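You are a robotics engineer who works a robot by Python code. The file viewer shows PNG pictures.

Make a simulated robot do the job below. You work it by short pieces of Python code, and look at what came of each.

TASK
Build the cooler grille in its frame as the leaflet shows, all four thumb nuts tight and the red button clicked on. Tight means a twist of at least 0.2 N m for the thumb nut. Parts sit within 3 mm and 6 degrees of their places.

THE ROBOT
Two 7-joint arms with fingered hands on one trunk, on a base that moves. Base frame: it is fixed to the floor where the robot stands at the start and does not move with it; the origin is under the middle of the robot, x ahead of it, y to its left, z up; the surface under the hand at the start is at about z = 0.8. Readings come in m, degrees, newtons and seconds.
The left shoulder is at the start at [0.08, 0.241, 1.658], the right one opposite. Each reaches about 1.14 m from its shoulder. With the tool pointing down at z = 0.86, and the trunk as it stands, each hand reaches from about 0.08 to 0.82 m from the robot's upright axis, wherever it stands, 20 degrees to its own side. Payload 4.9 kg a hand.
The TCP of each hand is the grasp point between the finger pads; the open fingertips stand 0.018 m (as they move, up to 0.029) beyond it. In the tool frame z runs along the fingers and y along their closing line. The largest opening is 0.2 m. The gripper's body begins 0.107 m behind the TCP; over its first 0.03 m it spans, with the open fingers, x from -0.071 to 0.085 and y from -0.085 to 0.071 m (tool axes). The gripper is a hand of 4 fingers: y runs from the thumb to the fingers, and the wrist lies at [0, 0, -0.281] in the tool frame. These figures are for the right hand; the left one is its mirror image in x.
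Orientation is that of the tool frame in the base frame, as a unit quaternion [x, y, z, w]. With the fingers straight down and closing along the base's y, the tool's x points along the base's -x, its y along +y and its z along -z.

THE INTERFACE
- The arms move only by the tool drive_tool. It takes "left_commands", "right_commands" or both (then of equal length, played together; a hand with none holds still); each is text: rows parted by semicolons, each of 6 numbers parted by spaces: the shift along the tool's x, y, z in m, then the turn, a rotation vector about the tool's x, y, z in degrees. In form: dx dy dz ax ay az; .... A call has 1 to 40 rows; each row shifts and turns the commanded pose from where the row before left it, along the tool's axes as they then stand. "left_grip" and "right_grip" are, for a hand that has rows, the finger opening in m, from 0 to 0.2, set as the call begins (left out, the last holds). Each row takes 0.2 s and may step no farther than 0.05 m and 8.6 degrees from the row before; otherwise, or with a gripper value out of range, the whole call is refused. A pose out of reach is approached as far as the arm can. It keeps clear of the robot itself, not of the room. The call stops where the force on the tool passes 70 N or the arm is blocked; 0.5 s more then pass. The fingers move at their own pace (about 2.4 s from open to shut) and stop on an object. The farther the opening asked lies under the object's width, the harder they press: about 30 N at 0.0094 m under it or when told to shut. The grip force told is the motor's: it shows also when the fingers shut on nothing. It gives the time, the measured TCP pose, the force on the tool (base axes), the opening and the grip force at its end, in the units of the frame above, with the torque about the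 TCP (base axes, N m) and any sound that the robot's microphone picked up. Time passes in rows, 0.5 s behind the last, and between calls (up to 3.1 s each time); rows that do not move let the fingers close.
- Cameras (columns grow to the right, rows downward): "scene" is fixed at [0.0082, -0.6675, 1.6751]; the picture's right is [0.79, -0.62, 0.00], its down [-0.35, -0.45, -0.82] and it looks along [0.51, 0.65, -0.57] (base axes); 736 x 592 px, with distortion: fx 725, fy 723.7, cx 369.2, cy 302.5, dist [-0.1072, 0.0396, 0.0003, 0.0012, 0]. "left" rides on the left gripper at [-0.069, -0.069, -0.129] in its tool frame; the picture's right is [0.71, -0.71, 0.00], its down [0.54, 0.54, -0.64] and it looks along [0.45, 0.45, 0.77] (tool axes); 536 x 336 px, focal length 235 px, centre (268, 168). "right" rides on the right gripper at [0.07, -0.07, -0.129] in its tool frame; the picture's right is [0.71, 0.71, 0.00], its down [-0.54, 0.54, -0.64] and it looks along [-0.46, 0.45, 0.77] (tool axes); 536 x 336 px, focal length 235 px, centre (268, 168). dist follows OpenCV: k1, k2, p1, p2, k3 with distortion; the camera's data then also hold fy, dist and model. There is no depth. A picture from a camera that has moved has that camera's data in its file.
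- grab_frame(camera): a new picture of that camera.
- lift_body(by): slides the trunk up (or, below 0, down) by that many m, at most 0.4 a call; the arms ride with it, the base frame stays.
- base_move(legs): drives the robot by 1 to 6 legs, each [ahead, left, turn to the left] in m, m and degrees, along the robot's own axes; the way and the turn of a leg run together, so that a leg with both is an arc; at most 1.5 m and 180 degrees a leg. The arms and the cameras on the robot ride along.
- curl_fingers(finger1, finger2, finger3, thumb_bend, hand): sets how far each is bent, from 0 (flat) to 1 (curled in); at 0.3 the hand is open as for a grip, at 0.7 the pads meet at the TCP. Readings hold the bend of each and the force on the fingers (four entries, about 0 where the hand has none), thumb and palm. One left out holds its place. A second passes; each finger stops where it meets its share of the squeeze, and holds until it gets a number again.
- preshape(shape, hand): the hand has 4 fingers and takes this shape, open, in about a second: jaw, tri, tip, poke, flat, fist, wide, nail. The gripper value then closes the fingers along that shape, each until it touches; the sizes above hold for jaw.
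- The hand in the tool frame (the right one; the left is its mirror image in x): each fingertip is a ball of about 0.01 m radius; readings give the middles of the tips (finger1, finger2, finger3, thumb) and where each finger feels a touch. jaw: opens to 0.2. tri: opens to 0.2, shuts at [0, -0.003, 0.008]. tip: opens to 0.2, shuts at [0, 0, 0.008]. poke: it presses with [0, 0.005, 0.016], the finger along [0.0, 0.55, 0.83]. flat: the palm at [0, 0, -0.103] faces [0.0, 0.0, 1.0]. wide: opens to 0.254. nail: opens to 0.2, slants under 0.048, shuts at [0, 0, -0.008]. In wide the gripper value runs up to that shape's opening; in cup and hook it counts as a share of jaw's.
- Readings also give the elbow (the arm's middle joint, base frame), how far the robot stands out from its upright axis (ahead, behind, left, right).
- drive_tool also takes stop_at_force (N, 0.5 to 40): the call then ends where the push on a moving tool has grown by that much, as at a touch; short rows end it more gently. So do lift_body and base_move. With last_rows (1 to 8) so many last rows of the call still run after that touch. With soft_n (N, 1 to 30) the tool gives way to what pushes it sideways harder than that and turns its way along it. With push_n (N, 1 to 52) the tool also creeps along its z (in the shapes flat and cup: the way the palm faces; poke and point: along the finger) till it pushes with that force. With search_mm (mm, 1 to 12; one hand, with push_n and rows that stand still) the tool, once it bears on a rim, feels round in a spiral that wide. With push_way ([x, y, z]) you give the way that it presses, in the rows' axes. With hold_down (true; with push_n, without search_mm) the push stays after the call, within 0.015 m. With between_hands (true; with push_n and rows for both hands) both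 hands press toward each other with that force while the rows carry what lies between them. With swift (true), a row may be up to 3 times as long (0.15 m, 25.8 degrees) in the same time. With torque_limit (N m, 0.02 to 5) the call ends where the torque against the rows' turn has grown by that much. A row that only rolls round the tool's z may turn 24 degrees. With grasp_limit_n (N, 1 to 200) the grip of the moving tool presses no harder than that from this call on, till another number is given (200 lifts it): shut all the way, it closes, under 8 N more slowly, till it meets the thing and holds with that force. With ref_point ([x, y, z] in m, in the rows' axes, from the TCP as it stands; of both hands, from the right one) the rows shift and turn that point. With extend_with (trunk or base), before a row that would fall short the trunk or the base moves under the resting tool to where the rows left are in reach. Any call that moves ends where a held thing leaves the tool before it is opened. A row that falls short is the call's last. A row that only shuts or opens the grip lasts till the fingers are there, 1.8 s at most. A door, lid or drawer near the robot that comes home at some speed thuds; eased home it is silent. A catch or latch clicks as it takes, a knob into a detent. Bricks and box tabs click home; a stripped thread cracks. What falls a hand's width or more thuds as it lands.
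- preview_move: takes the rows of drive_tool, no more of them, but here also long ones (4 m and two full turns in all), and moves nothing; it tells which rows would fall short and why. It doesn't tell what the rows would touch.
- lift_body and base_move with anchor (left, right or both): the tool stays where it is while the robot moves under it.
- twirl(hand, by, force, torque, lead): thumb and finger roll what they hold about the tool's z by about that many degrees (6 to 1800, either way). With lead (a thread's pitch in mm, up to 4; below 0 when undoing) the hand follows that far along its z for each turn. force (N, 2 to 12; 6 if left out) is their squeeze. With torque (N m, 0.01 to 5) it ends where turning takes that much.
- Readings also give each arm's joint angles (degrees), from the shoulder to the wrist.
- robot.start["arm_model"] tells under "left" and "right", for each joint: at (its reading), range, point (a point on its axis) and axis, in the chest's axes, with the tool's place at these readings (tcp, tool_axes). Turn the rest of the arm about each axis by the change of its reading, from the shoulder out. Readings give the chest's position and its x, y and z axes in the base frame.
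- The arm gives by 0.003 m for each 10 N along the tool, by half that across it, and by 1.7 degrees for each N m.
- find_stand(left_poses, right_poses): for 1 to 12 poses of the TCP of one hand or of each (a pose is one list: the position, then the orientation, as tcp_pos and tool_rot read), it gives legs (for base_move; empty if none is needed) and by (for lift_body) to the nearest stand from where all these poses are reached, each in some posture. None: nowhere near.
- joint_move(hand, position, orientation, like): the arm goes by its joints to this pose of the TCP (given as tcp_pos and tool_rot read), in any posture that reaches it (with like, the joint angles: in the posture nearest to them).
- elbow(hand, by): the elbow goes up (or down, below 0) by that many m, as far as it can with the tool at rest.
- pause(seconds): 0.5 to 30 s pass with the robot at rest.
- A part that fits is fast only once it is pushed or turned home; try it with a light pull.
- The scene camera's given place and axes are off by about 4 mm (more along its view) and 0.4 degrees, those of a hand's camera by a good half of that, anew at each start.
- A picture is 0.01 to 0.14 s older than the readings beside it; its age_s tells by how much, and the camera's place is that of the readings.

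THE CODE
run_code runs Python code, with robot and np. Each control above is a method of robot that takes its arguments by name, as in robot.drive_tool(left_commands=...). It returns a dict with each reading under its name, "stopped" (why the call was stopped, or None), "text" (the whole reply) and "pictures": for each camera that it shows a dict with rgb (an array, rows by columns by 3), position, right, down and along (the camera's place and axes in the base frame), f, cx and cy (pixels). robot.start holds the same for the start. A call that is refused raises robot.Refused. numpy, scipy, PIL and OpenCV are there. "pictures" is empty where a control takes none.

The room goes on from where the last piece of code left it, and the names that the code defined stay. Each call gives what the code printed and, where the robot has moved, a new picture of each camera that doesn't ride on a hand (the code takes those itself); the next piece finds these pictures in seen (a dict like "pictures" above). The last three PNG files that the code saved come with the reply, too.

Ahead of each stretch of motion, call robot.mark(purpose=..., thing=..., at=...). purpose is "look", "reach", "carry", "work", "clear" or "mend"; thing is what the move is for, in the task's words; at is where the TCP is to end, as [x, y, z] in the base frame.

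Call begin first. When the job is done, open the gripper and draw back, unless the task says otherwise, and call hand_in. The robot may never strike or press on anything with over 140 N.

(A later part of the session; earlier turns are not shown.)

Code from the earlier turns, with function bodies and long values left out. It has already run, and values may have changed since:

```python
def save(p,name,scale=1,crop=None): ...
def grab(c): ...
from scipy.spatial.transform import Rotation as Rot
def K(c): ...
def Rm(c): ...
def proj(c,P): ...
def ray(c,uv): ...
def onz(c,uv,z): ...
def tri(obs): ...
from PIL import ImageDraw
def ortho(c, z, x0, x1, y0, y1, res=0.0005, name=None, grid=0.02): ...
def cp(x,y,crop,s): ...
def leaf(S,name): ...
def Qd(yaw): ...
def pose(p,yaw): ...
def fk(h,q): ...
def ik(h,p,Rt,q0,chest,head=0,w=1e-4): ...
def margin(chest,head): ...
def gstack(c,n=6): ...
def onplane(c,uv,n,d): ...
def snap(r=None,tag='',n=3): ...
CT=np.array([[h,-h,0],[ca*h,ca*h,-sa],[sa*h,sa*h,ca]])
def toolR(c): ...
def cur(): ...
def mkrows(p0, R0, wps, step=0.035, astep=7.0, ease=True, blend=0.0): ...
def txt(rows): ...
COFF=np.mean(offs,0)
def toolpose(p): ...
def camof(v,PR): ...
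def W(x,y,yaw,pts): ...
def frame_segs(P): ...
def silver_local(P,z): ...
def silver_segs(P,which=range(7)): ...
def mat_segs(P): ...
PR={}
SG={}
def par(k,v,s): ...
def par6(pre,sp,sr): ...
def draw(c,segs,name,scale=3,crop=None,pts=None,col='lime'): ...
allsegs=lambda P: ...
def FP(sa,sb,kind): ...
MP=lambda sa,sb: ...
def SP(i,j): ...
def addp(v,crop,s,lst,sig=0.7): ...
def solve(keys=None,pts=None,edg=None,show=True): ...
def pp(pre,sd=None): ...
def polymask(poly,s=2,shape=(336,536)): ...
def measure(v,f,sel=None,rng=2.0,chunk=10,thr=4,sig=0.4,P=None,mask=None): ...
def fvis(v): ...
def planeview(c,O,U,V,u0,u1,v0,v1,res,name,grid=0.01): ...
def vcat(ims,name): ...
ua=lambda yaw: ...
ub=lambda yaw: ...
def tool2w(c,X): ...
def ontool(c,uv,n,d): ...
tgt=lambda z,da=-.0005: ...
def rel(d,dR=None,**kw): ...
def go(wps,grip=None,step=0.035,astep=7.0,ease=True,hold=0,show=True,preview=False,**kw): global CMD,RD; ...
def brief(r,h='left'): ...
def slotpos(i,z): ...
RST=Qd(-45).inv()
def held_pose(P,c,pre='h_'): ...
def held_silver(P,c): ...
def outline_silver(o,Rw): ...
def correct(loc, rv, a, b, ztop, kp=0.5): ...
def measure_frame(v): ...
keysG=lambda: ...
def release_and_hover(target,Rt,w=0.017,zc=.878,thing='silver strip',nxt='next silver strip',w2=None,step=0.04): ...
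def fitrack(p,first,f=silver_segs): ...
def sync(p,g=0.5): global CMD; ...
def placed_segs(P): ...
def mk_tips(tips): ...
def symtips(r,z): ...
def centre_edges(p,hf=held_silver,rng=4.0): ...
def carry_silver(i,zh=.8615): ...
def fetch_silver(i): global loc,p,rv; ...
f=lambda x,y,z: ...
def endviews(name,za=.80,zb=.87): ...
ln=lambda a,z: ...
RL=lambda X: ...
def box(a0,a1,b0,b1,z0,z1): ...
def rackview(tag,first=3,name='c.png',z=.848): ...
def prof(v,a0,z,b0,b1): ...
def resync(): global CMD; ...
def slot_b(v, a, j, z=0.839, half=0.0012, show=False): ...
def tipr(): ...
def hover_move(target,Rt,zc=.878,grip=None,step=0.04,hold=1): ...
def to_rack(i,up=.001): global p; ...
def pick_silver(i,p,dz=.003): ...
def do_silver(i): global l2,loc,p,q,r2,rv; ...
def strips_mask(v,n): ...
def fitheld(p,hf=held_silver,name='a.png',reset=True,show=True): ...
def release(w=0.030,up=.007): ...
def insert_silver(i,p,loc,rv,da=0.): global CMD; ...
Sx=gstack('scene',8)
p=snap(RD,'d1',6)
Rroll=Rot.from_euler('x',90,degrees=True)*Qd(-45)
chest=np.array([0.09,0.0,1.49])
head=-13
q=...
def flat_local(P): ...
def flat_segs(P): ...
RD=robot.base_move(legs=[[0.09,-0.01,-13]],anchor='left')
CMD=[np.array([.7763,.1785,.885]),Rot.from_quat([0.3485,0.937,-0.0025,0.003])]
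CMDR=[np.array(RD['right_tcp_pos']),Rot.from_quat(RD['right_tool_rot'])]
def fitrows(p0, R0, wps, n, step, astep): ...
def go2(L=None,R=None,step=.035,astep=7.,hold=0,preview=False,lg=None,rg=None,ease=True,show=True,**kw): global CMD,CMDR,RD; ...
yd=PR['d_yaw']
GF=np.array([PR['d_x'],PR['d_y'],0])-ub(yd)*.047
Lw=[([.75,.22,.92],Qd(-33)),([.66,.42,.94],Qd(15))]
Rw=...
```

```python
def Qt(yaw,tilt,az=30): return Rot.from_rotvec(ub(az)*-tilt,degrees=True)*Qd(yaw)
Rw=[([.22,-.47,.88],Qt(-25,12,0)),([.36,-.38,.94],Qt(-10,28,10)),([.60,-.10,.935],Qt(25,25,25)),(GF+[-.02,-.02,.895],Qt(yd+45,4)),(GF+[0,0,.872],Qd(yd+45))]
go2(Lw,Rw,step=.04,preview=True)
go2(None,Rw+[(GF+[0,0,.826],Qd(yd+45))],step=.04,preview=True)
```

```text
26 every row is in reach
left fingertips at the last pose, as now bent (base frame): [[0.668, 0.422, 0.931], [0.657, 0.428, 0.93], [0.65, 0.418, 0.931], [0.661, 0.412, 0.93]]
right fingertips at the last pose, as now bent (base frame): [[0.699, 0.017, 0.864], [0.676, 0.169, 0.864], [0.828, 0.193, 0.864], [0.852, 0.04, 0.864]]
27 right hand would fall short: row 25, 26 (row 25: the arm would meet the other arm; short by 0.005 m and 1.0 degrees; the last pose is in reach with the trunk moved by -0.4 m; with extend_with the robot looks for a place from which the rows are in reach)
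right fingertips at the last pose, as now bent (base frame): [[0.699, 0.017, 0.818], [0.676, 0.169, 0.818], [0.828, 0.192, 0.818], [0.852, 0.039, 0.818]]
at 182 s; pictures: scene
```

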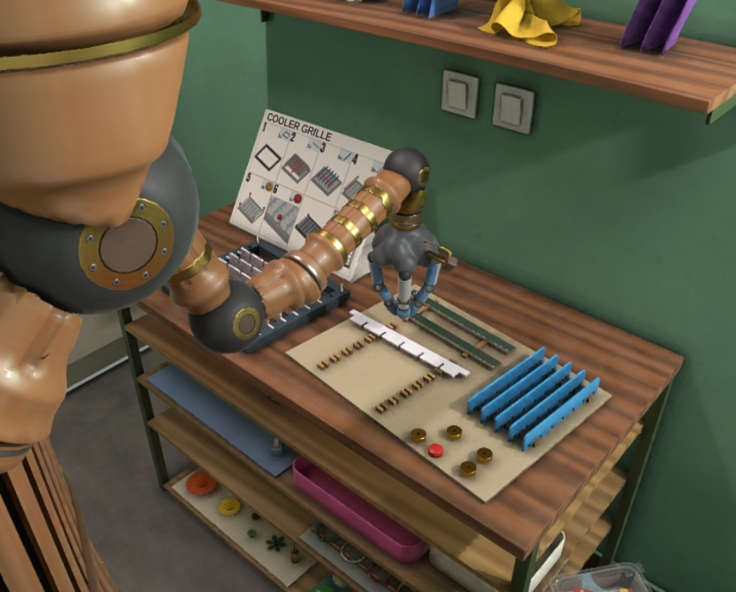

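```python
import inspect
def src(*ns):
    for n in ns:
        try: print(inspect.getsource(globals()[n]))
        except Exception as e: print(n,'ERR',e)
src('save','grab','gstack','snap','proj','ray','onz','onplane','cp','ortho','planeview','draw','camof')
```

```text
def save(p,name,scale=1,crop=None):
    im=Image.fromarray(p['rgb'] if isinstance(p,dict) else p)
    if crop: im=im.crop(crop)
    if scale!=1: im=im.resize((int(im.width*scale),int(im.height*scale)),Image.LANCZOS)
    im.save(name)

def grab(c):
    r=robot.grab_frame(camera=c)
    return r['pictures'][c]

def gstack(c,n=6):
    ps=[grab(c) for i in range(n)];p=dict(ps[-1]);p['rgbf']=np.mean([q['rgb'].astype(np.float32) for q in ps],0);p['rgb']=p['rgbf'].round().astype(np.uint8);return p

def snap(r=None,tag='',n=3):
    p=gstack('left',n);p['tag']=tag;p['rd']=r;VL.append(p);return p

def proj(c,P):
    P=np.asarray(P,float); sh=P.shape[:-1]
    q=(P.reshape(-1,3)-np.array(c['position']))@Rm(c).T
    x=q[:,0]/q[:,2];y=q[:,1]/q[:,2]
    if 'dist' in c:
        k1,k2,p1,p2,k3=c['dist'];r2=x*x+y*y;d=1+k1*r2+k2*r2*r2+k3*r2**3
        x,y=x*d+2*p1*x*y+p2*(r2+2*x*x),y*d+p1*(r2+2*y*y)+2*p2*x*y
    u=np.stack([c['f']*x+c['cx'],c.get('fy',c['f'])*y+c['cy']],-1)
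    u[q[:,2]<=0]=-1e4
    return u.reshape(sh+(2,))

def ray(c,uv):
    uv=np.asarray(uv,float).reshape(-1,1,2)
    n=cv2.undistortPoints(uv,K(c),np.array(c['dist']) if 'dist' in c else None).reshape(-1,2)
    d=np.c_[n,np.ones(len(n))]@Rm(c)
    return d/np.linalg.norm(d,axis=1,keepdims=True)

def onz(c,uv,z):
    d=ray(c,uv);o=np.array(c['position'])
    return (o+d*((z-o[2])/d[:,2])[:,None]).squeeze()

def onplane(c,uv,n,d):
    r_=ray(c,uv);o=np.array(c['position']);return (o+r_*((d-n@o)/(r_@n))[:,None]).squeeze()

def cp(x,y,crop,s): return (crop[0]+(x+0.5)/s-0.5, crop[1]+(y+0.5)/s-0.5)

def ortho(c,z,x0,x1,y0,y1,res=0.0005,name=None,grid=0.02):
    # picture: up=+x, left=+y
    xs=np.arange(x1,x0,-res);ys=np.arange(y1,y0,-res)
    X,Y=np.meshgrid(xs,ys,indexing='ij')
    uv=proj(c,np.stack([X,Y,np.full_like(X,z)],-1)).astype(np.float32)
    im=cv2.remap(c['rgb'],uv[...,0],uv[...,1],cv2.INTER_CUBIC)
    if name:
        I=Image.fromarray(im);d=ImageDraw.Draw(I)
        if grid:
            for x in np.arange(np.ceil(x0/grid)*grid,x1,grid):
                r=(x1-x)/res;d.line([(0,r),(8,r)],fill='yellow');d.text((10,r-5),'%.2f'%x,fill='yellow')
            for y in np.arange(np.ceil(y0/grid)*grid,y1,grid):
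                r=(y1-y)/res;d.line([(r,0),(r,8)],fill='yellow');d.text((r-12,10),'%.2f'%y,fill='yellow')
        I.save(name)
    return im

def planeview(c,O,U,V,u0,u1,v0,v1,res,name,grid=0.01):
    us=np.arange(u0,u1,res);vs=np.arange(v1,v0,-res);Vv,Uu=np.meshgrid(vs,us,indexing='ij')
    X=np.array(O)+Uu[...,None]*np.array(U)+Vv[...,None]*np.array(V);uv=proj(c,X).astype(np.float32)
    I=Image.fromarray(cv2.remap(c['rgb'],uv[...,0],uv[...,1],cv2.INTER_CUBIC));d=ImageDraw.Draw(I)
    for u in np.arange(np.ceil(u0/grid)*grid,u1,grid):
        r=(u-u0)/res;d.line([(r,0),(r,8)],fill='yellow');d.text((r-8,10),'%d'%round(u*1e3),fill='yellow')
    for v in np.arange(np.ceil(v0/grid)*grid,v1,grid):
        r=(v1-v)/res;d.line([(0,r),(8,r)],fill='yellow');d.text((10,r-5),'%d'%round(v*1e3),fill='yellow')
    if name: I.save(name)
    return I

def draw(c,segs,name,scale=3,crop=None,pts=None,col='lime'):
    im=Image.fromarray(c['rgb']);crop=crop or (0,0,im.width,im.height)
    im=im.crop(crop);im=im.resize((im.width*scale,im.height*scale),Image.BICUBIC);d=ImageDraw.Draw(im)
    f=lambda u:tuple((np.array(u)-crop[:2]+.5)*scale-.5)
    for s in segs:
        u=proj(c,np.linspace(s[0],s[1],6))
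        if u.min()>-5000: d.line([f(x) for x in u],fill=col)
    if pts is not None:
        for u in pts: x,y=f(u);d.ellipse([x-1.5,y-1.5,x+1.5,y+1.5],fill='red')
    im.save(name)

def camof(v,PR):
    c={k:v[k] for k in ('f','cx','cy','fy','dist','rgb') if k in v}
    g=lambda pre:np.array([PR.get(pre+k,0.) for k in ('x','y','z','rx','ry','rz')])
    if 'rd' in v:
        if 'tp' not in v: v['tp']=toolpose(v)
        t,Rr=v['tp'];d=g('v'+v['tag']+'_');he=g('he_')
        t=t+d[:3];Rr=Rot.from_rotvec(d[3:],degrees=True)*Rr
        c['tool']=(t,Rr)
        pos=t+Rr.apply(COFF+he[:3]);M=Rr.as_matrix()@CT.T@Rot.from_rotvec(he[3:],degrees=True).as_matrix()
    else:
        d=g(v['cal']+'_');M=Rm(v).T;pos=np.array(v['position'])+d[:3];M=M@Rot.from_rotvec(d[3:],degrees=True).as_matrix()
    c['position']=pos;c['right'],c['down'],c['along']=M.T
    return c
at 182 s; pictures: none, as the robot has not moved
```

```python
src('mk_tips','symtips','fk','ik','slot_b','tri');print({k:round(float(v),5) for k,v in PR.items() if not k.startswith('v')});print(RST.as_matrix(),Rroll.as_rotvec(degrees=True))
```

```text
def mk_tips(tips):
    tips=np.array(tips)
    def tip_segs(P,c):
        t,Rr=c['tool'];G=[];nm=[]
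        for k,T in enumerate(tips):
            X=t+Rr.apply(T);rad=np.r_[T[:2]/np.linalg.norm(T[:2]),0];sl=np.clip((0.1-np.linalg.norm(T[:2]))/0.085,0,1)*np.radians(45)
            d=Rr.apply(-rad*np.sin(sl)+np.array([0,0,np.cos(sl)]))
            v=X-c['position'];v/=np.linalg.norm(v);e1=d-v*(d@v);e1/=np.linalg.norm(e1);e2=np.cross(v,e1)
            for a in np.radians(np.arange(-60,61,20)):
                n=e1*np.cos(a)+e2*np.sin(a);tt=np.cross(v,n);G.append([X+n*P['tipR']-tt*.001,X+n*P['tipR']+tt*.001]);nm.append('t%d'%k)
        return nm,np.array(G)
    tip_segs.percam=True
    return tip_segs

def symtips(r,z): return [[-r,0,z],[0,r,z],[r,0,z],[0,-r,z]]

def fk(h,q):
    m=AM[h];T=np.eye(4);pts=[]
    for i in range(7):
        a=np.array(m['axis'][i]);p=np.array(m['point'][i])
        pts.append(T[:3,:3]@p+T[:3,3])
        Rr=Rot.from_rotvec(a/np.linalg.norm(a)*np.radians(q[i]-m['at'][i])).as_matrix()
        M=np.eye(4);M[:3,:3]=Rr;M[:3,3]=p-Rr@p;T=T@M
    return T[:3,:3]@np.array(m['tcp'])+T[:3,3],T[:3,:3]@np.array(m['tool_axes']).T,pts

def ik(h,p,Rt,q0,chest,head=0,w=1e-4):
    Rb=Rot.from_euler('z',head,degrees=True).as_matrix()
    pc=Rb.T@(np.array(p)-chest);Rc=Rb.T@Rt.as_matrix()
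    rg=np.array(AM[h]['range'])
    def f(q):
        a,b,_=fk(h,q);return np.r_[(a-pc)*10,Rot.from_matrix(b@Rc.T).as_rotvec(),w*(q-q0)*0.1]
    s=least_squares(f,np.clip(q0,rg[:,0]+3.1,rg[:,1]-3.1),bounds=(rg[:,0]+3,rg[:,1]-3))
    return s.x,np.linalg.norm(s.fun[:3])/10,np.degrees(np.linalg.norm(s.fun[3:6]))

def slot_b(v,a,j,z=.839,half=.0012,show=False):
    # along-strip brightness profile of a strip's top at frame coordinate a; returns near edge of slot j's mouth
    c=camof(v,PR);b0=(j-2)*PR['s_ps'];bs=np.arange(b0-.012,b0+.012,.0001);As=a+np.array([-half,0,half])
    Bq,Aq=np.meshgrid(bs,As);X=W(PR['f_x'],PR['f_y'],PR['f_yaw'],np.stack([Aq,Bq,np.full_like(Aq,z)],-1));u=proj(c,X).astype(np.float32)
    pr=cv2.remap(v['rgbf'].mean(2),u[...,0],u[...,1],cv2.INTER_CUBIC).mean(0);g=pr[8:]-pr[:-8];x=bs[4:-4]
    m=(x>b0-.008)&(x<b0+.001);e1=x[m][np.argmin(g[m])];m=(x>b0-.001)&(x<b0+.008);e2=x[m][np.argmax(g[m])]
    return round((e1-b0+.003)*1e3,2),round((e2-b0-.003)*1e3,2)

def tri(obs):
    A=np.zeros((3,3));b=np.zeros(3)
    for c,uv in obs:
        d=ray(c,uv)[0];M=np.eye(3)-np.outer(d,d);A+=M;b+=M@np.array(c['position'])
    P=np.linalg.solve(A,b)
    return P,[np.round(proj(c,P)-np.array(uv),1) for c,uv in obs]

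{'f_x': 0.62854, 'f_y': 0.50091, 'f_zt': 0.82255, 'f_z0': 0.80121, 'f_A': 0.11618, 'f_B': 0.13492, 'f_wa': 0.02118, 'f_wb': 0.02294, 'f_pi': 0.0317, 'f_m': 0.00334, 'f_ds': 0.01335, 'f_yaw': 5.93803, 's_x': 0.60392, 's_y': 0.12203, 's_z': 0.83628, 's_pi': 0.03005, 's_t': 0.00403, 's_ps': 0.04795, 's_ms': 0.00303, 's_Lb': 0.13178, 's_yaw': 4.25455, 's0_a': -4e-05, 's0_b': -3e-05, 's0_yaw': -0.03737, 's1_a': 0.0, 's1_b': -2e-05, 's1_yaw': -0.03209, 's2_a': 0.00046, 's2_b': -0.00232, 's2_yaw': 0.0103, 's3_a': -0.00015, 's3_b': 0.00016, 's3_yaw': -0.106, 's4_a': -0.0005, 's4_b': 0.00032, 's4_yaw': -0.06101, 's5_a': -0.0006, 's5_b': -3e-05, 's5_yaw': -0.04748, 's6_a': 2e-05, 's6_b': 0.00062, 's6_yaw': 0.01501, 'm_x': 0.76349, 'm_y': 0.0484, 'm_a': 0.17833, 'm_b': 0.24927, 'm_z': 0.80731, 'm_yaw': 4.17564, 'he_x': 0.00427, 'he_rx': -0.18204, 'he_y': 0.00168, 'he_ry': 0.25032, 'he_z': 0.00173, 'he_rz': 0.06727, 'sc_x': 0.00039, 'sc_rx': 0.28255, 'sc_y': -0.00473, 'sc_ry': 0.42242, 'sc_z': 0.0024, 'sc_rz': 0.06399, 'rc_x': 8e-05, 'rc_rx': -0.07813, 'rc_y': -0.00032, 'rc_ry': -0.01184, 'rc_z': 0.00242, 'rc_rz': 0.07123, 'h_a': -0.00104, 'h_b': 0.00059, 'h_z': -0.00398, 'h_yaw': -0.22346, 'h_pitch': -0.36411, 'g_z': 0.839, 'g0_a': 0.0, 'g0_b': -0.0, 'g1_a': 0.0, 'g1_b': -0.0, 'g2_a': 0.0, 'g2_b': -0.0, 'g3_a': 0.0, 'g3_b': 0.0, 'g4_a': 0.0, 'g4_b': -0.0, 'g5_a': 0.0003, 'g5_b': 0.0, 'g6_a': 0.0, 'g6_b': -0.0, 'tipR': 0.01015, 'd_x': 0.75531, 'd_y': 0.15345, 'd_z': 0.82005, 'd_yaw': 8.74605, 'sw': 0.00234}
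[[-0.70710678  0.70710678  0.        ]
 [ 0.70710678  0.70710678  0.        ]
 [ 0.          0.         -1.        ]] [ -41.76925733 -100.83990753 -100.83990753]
at 182 s; pictures: none, as the robot has not moved
```

```python
sc=gstack('scene',4);sc['cal']='sc';save(sc,'a.png',1.6)
pl=gstack('left',3);save(pl,'b.png',2)
pr=gstack('right',2);save(pr,'c.png',2)
```

```text
at 182 s; pictures: a.png, b.png, c.png
```

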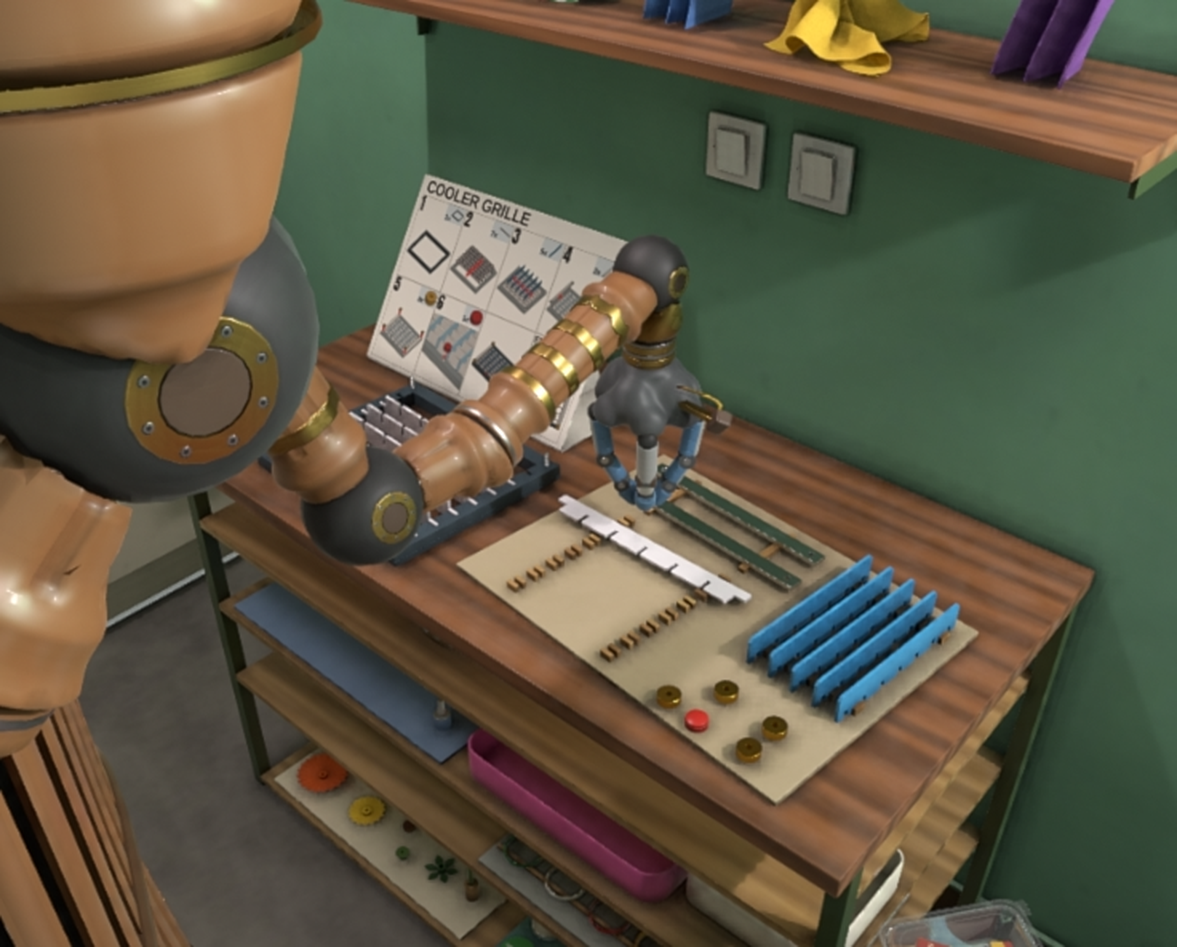

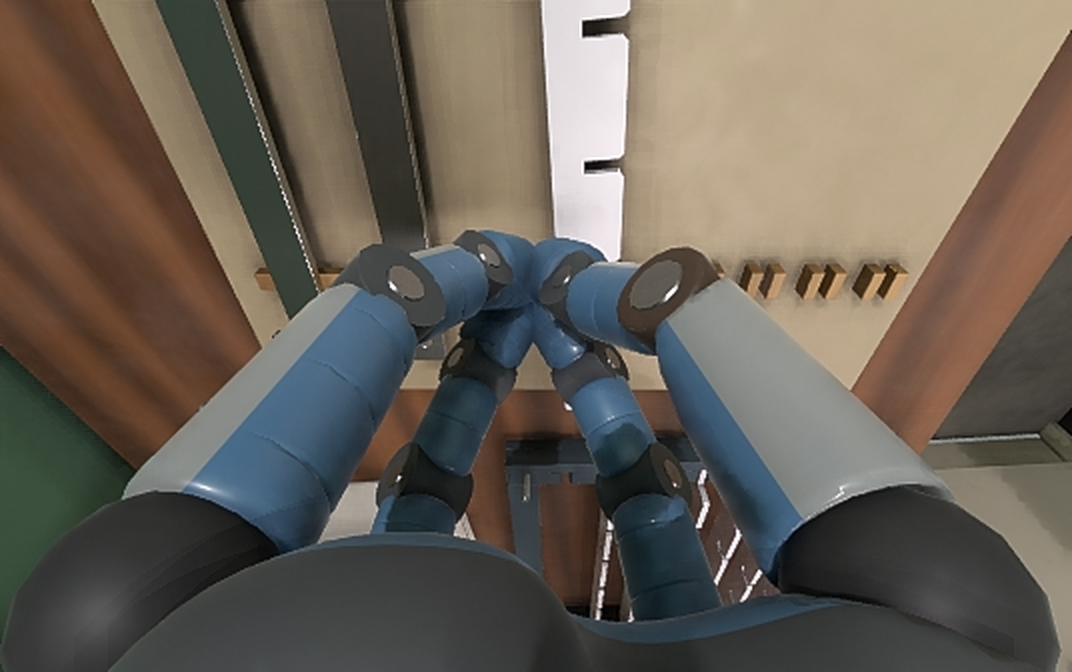

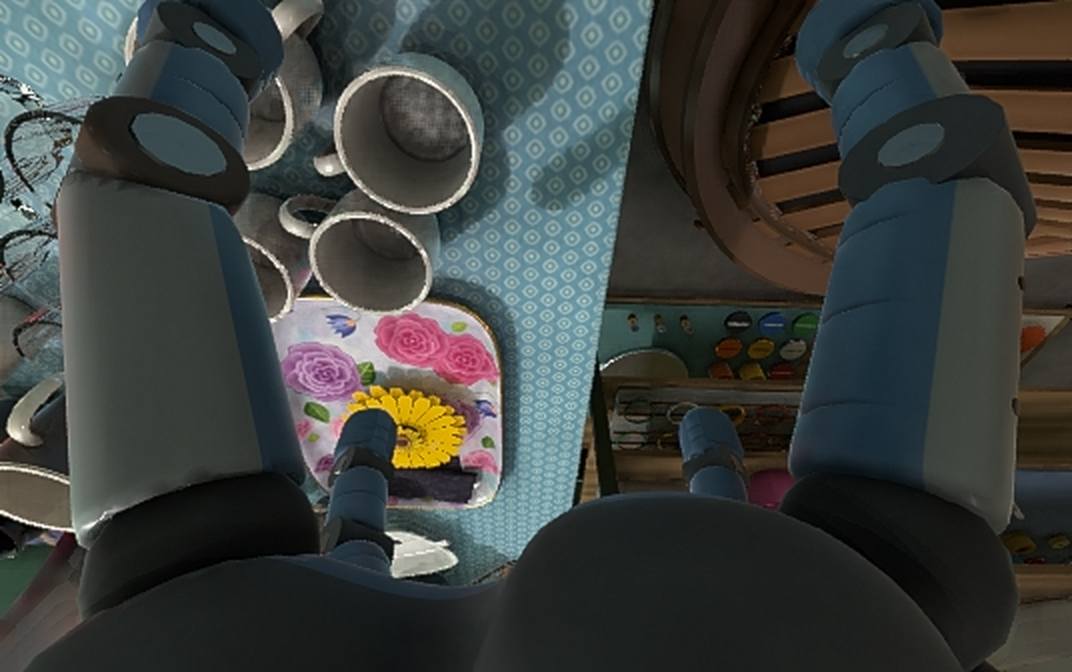

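```python
yd=PR['d_yaw'];GF=np.array([PR['d_x'],PR['d_y'],0])-.047*ub(yd)
robot.mark(purpose='mend',thing='silver strip 7 (lying flat)',at=[float(GF[0]),float(GF[1]),.8255])
go2(Lw,Rw,step=.04,lg=0.03,rg=0.068,hold=1)
print(RD['left_elbow'] if 'left_elbow' in RD else [k for k in RD])
pr1=gstack('right',3);pr1['cal']='rc';save(pr1,'a.png',2)
print(GF)
```

```text
t 188.0  pos [0.6586, 0.4181, 0.94] F [-0.7, -1.2, -0.2] T [0.0, 0.02, -0.02] w 0.0304 gf 0.1 ff [0.0, 0.0, 0.0, 0.0, 0.0]
   q [-20.3, 22.2, 73.6, 111.0, -23.4, -115.5, 55.2] tips [[-24.7, -0.1, 7.7], [-0.2, 25.2, 7.9], [25.1, -0.4, 8.0], [-0.3, -24.2, 7.8]]
   >> right joints allow a turn about the tool's z of: [300.0, -60.0]
    left err mm [-1.4 -1.9  0. ] deg [-0.24  0.08 -0.07]
t 188.0  pos [0.7642, 0.1054, 0.8705] F [0.6, 0.3, 0.1] T [-0.01, 0.01, -0.02] w 0.0661 gf 0.0 ff [0.0, 0.1, 0.0, 0.0, 0.1]
   q [-42.2, 43.5, -2.3, 46.9, 1.5, -90.2, -112.6] tips [[42.7, 0.1, 7.9], [-0.2, 43.4, 7.6], [-42.8, 0.3, 7.5], [-0.7, -44.4, 7.6]]
   >> right joints allow a turn about the tool's z of: [300.0, -60.0]
    right err mm [ 1.7 -1.6 -1.5] deg [ 0.    0.   -0.15]
[0.3903, 0.1302, 1.0803]
[0.76245383 0.10699968 0.        ]
at 188 s; pictures: scene, a.png
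```

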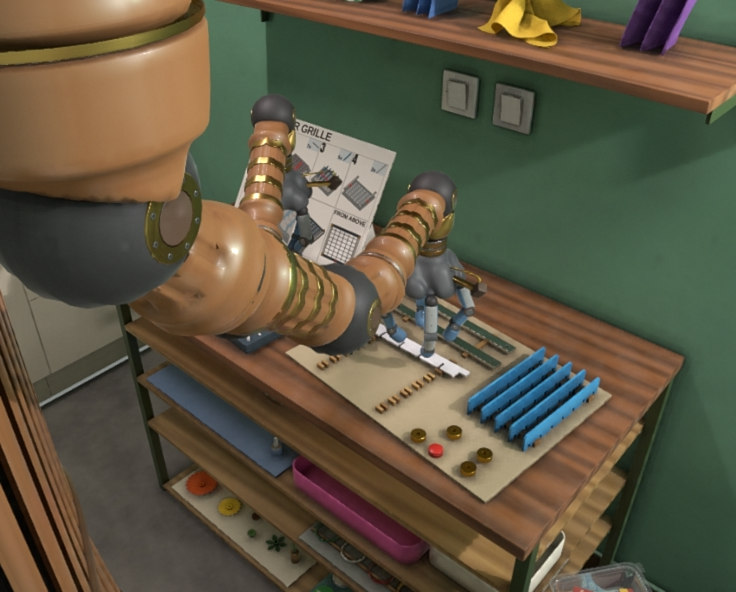

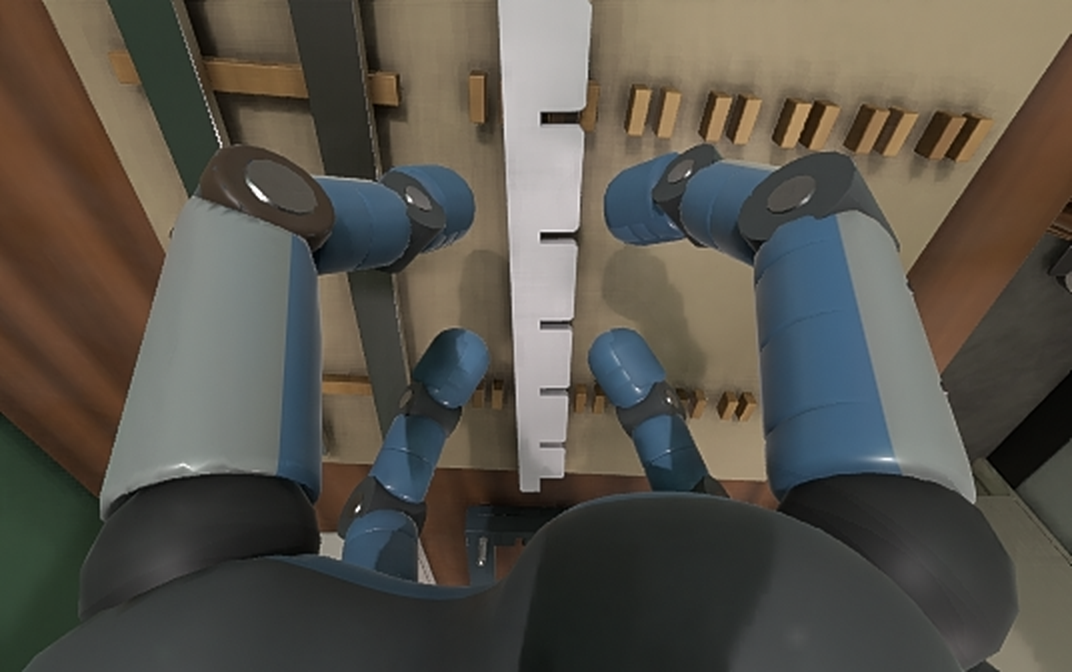

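```python
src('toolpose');print(COFF,CT)
Rr=Rot.from_quat(RD['right_tool_rot']);t=np.array(RD['right_tcp_pos'])
print(Rr.inv().apply(np.array(pr1['position'])-t), [Rr.inv().apply(pr1[k]).round(4) for k in('right','down','along')])
print({k:SG[k] for k in SG if k.startswith('he_') or k.startswith('rc_')})
print(RD['text'])
```

```text
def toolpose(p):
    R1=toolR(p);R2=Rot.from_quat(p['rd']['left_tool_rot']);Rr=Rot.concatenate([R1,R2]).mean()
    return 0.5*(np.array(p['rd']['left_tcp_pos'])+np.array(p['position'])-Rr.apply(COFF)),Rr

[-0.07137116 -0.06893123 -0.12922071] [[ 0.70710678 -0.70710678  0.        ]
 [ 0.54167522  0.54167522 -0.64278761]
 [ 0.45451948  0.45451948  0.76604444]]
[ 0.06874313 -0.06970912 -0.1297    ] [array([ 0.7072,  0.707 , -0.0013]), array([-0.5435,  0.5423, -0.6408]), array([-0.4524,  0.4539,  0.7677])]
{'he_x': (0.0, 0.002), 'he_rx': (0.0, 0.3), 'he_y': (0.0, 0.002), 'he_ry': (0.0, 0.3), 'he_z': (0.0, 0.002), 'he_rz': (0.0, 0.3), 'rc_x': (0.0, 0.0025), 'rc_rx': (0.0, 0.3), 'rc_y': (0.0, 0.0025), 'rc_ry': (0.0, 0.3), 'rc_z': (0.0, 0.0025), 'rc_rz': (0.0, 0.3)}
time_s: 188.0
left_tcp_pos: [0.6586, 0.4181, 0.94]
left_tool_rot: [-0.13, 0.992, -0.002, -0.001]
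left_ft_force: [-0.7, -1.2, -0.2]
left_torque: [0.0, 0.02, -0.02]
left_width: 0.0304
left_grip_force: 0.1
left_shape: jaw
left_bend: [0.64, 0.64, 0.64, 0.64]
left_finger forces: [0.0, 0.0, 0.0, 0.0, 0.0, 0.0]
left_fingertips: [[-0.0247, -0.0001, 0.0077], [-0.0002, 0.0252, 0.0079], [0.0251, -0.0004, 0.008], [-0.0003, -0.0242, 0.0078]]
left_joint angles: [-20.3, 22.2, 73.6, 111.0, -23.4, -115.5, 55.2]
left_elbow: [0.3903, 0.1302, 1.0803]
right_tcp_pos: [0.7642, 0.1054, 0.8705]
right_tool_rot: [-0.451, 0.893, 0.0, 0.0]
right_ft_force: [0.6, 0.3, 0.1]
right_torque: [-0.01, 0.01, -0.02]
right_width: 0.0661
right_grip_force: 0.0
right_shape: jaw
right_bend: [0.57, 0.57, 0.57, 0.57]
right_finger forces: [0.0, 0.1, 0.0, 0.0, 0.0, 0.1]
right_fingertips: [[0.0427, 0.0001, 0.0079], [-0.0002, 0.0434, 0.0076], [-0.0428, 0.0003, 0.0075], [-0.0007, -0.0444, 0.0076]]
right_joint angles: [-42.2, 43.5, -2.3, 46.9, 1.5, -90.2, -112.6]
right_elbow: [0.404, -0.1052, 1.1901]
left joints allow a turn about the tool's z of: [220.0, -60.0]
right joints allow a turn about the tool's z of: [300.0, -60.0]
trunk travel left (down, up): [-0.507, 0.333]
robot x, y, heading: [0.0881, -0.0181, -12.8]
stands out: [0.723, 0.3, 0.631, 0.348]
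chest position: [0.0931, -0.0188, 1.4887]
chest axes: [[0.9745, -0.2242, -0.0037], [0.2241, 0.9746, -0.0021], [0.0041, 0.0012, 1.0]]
at 188 s; pictures: none, as the robot has not moved
```

```python
CTR=np.array([[.70710678,.70710678,0],[-.54167522,.54167522,-.64278761],[-.45451948,.45451948,.76604444]])
def toolRr(p): return Rot.from_matrix(Rm(p).T@CTR)
COFFR=toolRr(pr1).inv().apply(np.array(pr1['position'])-np.array(RD['right_tcp_pos']));print(COFFR)
camof_old=camof
def camof(v,PR):
    if v.get('hand')!='right': return camof_old(v,PR)
    c={k:v[k] for k in ('f','cx','cy','fy','dist','rgb') if k in v}
    g=lambda pre:np.array([PR.get(pre+k,0.) for k in ('x','y','z','rx','ry','rz')])
    if 'tp' not in v:
        Rr=Rot.concatenate([toolRr(v),Rot.from_quat(v['rd']['right_tool_rot'])]).mean()
        v['tp']=(0.5*(np.array(v['rd']['right_tcp_pos'])+np.array(v['position'])-Rr.apply(COFFR)),Rr)
    t,Rr=v['tp'];d=g('v'+v['tag']+'_');he=g('hr_')
    t=t+d[:3];Rr=Rot.from_rotvec(d[3:],degrees=True)*Rr;c['tool']=(t,Rr)
    pos=t+Rr.apply(COFFR+he[:3]);M=Rr.as_matrix()@CTR.T@Rot.from_rotvec(he[3:],degrees=True).as_matrix()
    c['position']=pos;c['right'],c['down'],c['along']=M.T
    return c
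VR=[]
def snapR(tag,n=3):
    p=gstack('right',n);p['tag']=tag;p['rd']=RD;p['hand']='right';VR.append(p);par6('v'+tag+'_',.0004,.08);return p
par6('hr_',.002,.3)
r1=snapR('r1')
tf=mk_tips(RD['right_fingertips'])
c=camof(r1,PR);draw(c,np.concatenate([tf(PR,c)[1],flat_segs(PR)[1]]),'a.png',3,(130,0,420,260))
```

```text
[ 0.06910944 -0.06981883 -0.12944608]
at 188 s; pictures: a.png
```

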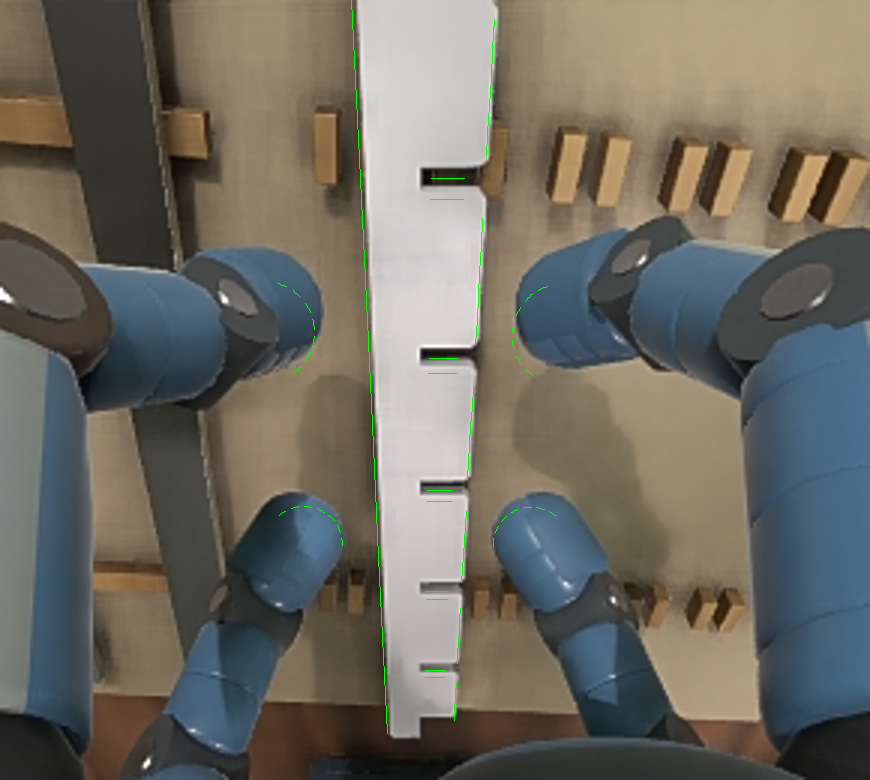

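```python
PR['hr_x']=.002;PR['hr_y']=-.002
ks=[k for k in PR if k.startswith('hr_') or k.startswith('vr1_')]
for k,s in(('d_x',.0008),('d_y',.0008),('d_yaw',.2)): par(k,PR[k],s)
ks+=['d_x','d_y','d_yaw']
PR['hr_x']=-.002;PR['hr_y']=.002
for rg in(4,2.5,1.5):
    E=[measure(r1,tf,rng=rg,thr=5,sig=.6),measure(r1,flat_segs,lambda n:n in('bot','top'),rng=rg,thr=8)]
    sd=solve(ks,[],E)
pp('hr_',sd);pp('d_',sd)
c=camof(r1,PR);draw(c,np.concatenate([tf(PR,c)[1],flat_segs(PR)[1]]),'a.png',3,(130,0,420,260),np.concatenate([e[4] for e in E]))
t,Rr=c['tool']
for T in RD['right_fingertips']: print((W(0,0,-PR['d_yaw'],t+Rr.apply(T)-[PR['d_x'],PR['d_y'],PR['d_z']])*1e3).round(1))
```

```text
edge r1 tip_segs 27 med|r| px 0.89
 edge r1 flat_segs 40 med|r| px 0.06
 edge r1 tip_segs 26 med|r| px 0.78
 edge r1 flat_segs 40 med|r| px 0.07
 edge r1 tip_segs 23 med|r| px 0.42
 edge r1 flat_segs 40 med|r| px 0.09
hr_x=-0.0024(0.0007)  hr_rx=-0.0733(0.2337)  hr_y=0.0004(0.0006)  hr_ry=0.1840(0.2153)  hr_z=-0.0032(0.0007)  hr_rz=0.0136(0.1863)
d_x=0.7553(0.0004)  d_y=0.1535(0.0008)  d_z=0.8200  d_yaw=8.7999(0.1455)
[-28.9 -78.8  42.7]
[-28.9 -17.8  42.9]
[ 31.7 -18.4  43. ]
[ 33.3 -79.8  42.9]
at 188 s; pictures: a.png
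```

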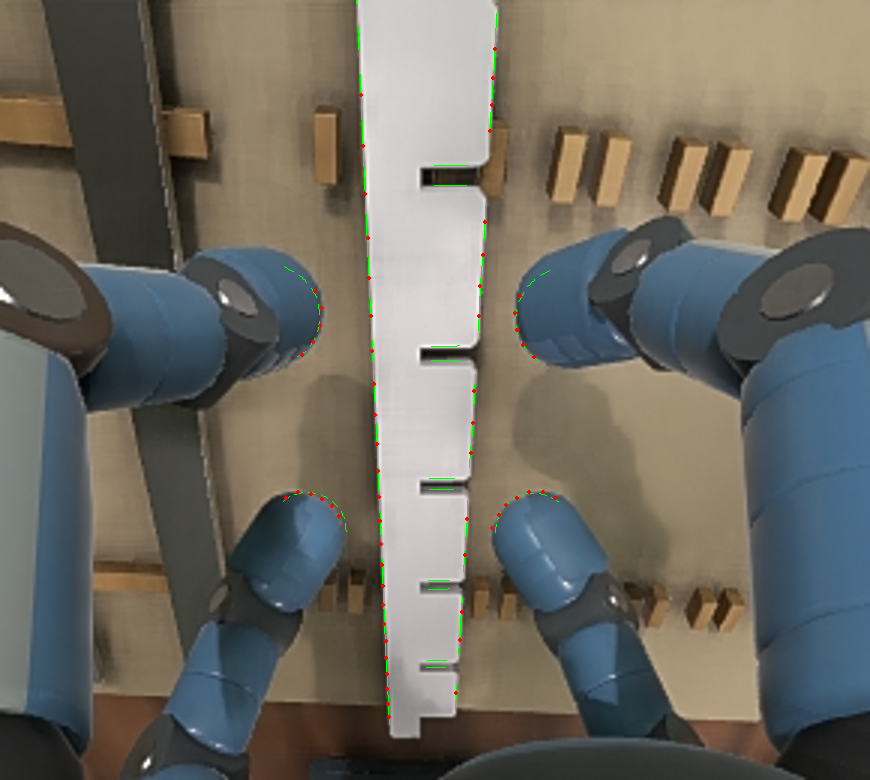

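```python
c=camof(r1,PR)
O=np.array([PR['d_x'],PR['d_y'],.8153]);yd=PR['d_yaw']
I=planeview(c,O,ua(yd),ub(yd),-.06,.07,-.13,.02,.0002,None)
d=ImageDraw.Draw(I)
for r_,col in((.0305,'red'),(.024,'lime')):
  for sa in(-1,1):
    for sb in(-1,1):
        a=sa*r_;b=-.047+sb*r_;x=(a+.06)/.0002;y=(.02-b)/.0002;d.ellipse([x-50,y-50,x+50,y+50],outline=col)
I.save('a.png')
```

```text
at 188 s; pictures: a.png
```

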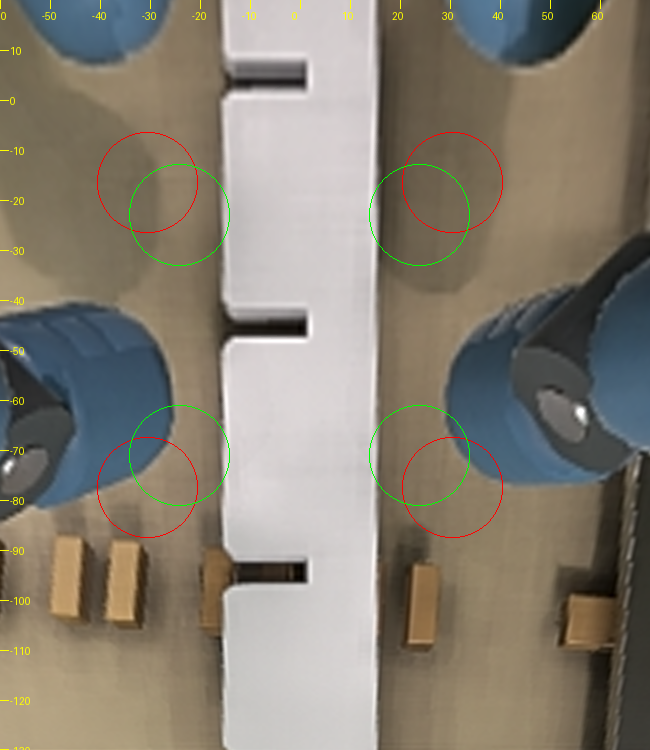

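```python
t,Rr=c['tool']
G2=np.array([PR['d_x'],PR['d_y'],0])-.0455*ub(yd)
dxy=(G2-t)*[1,1,0];print(dxy)
P1=CMDR[0]+dxy*0.8
go2(None,[(np.r_[P1[:2],.85],CMDR[1]),(np.r_[P1[:2],.836],CMDR[1])],step=.012,show=False)
r2=snapR('r2');c=camof(r2,PR);t,Rr=c['tool']
for T in RD['right_fingertips']: print((W(0,0,-PR['d_yaw'],t+Rr.apply(T)-[PR['d_x'],PR['d_y'],PR['d_z']])*1e3).round(1))
draw(c,np.concatenate([mk_tips(RD['right_fingertips'])(PR,c)[1],flat_segs(PR)[1]]),'a.png',3,(130,0,420,260))
```

```text
[-0.00198475  0.00299566 -0.        ]
    right err mm [ 1.1 -3.2 -0.7] deg [-0.05  0.1  -0.15]
[-31.5 -77.    7.2]
[-31.6 -16.    7.3]
[ 29.  -16.6   7.3]
[ 30.6 -77.9   7.3]
at 189 s; pictures: scene, a.png
```

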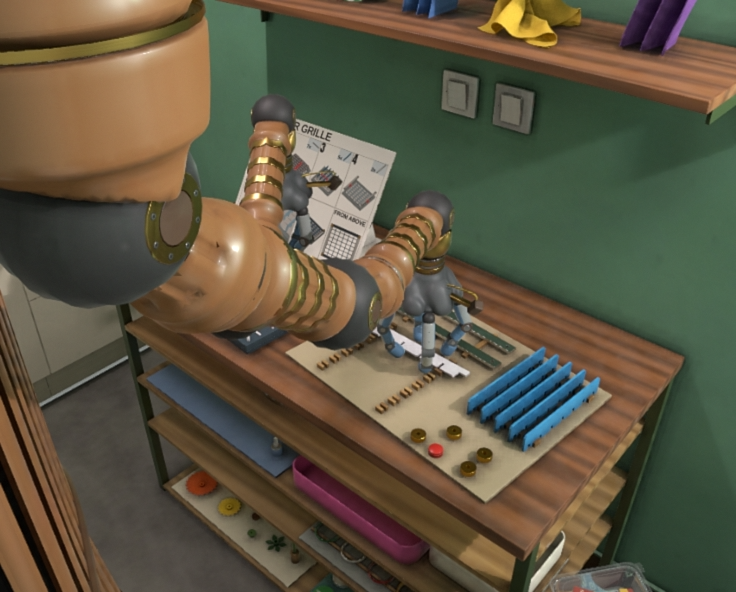

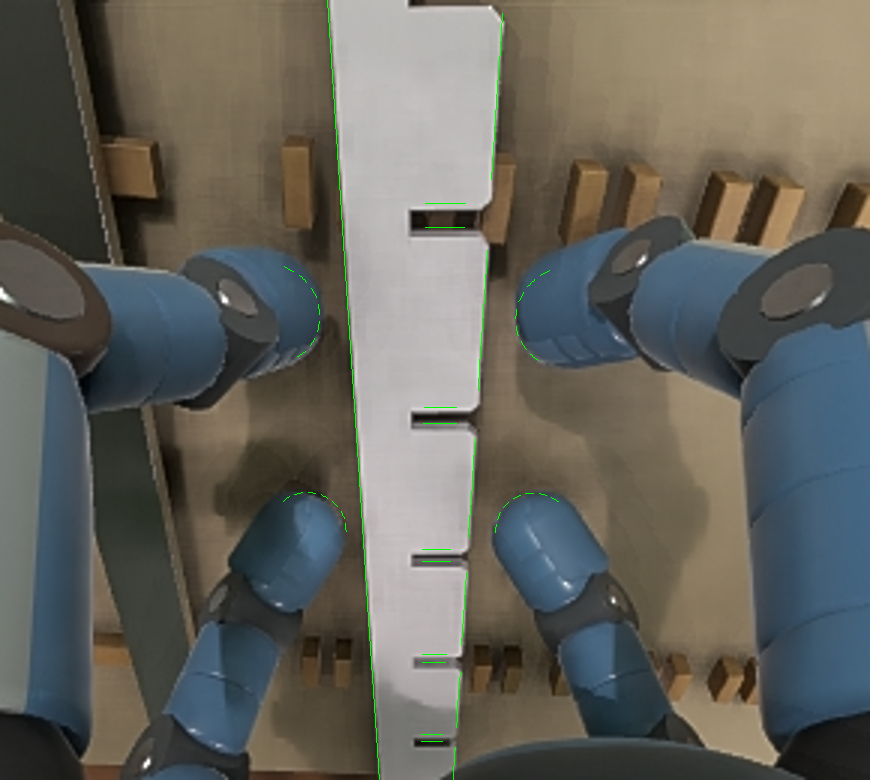

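```python
go2(None,[(CMDR[0]+[0.0004,0.001,-.012],CMDR[1])],step=.002,ease=False,stop_at_force=4)
```

```text
t 191.2 STOPPED pos [0.7621, 0.1073, 0.828] F [0.1, -0.7, 0.9] T [0.02, 0.0, -0.01] w 0.0672 gf 0.1 ff [0.1, 0.5, 0.5, 0.0, 0.0]
   q [-42.4, 44.7, -2.7, 38.6, 1.8, -83.2, -112.4] tips [[42.7, 0.1, 7.9], [-0.2, 43.4, 7.6], [-42.8, 0.3, 7.5], [-0.7, -44.4, 7.6]]
   >> right_touch: [-, [-0.0047, 0.0423, 0.0205], [-0.042, 0.0011, 0.0196], -]
   >> right joints allow a turn about the tool's z of: [300.0, -60.0]
   >> stopped in row 7 (right hand): the force on the tool changed by as much as was asked; the commanded pose now lies on the row's line, as far along as the tool got
    right err mm [0. 0. 0.] deg [ 0.    0.   -0.15]
at 191 s; pictures: scene
```

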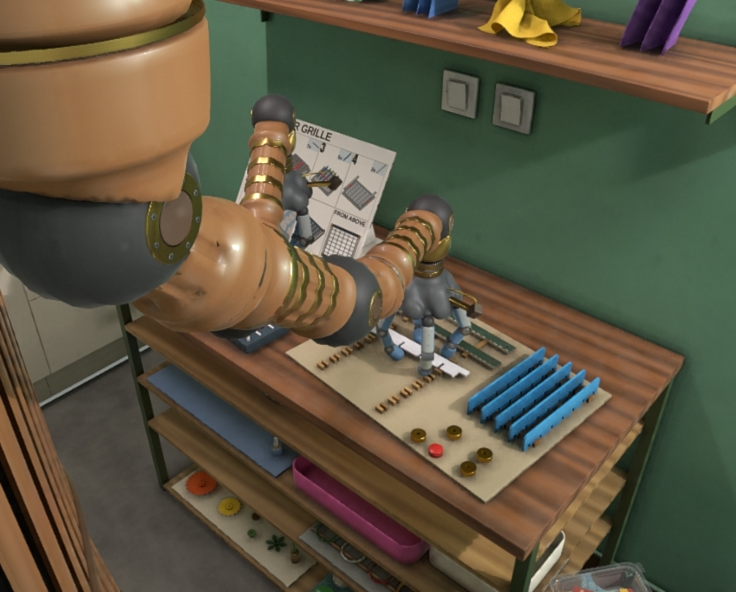

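```python
RD=robot.drive_tool(right_commands='0 0 0 0 0 0;0 0 0 0 0 0',right_grip=0.0,grasp_limit_n=16);brief(RD,'right')
r3=snapR('r3');c=camof(r3,PR)
draw(c,np.concatenate([mk_tips(RD['right_fingertips'])(PR,c)[1],flat_segs(PR)[1]]),'a.png',3,(130,0,420,260))
```

```text
t 192.1  pos [0.7621, 0.1072, 0.8282] F [-0.6, -1.4, 2.0] T [-0.09, 0.04, 0.0] w 0.0463 gf 0.1 ff [1.5, 0.8, 0.3, 2.0, 0.1]
   q [-42.4, 44.8, -2.7, 38.5, 1.8, -83.2, -112.4] tips [[34.8, 0.3, 9.1], [-0.1, 34.0, 7.3], [-33.9, -0.4, 8.4], [-0.2, -32.8, 9.5]]
   >> right_touch: [[0.0297, -0.0032, 0.0148], [-0.0059, 0.03, 0.013], -, [0.0023, -0.0321, 0.0146]]
   >> right joints allow a turn about the tool's z of: [300.0, -60.0]
at 192 s; pictures: scene, a.png
```

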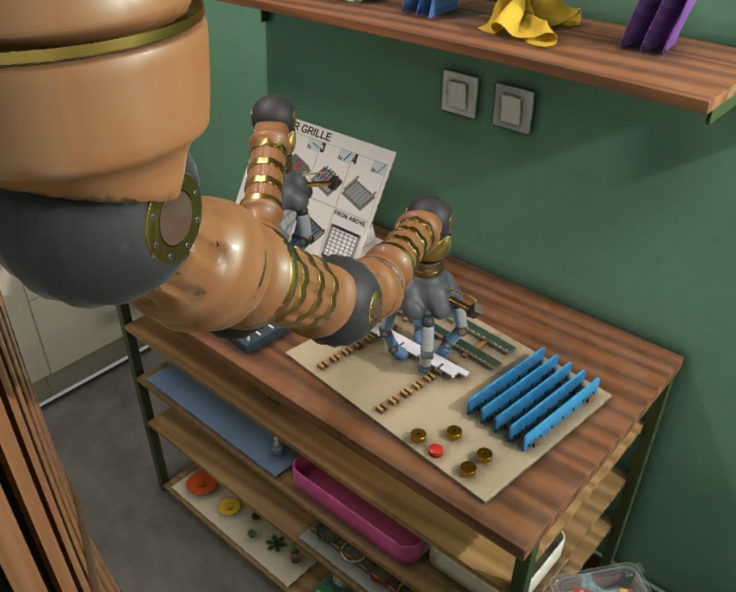

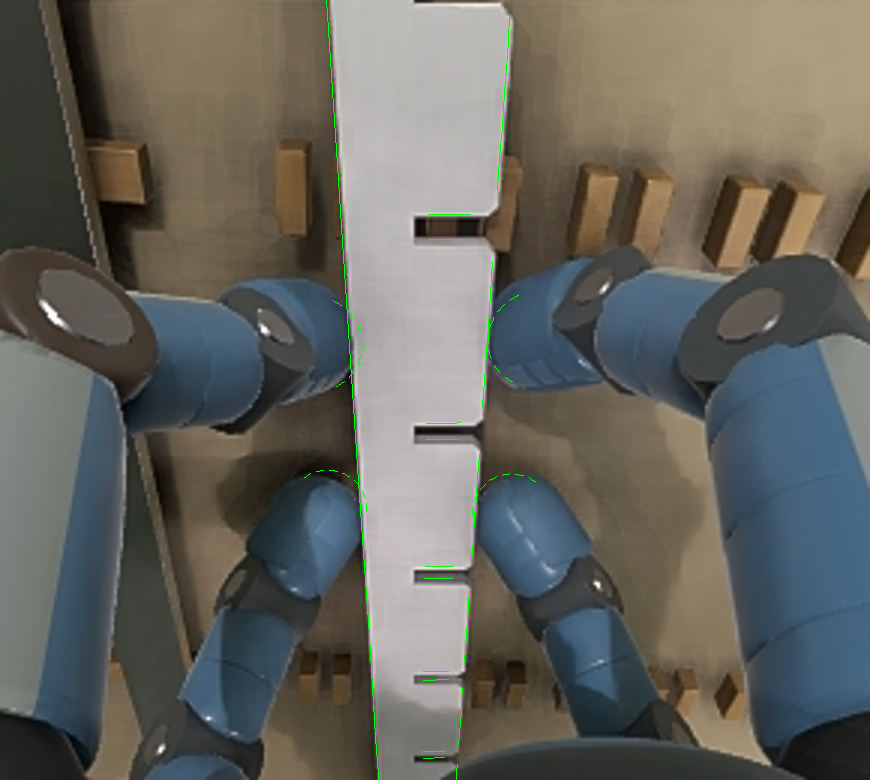

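```python
RD=robot.pause(seconds=0.6);brief(RD,'right')
r3=snapR('r3b');c=camof(r3,PR)
draw(c,np.concatenate([mk_tips(RD['right_fingertips'])(PR,c)[1],flat_segs(PR)[1]]),'a.png',3,(130,0,420,260))
```

```text
t 192.7  pos [0.7617, 0.107, 0.8267] F [-0.7, 0.1, 0.6] T [-0.03, 0.01, 0.03] w 0.0441 gf 16.0 ff [10.7, 9.3, 8.8, 11.2, 0.1]
   q [-42.4, 44.8, -2.7, 38.4, 1.8, -83.1, -112.4] tips [[25.9, 6.3, 5.2], [3.9, 25.8, 4.5], [-26.3, -4.1, 4.6], [0.2, -27.7, 5.9]]
   >> right_touch: [[0.0233, 0.0022, 0.0064], [-0.0003, 0.022, 0.0052], [-0.0223, 0.0011, 0.0051], [0.0045, -0.022, 0.0059]]
at 193 s; pictures: scene, a.png
```

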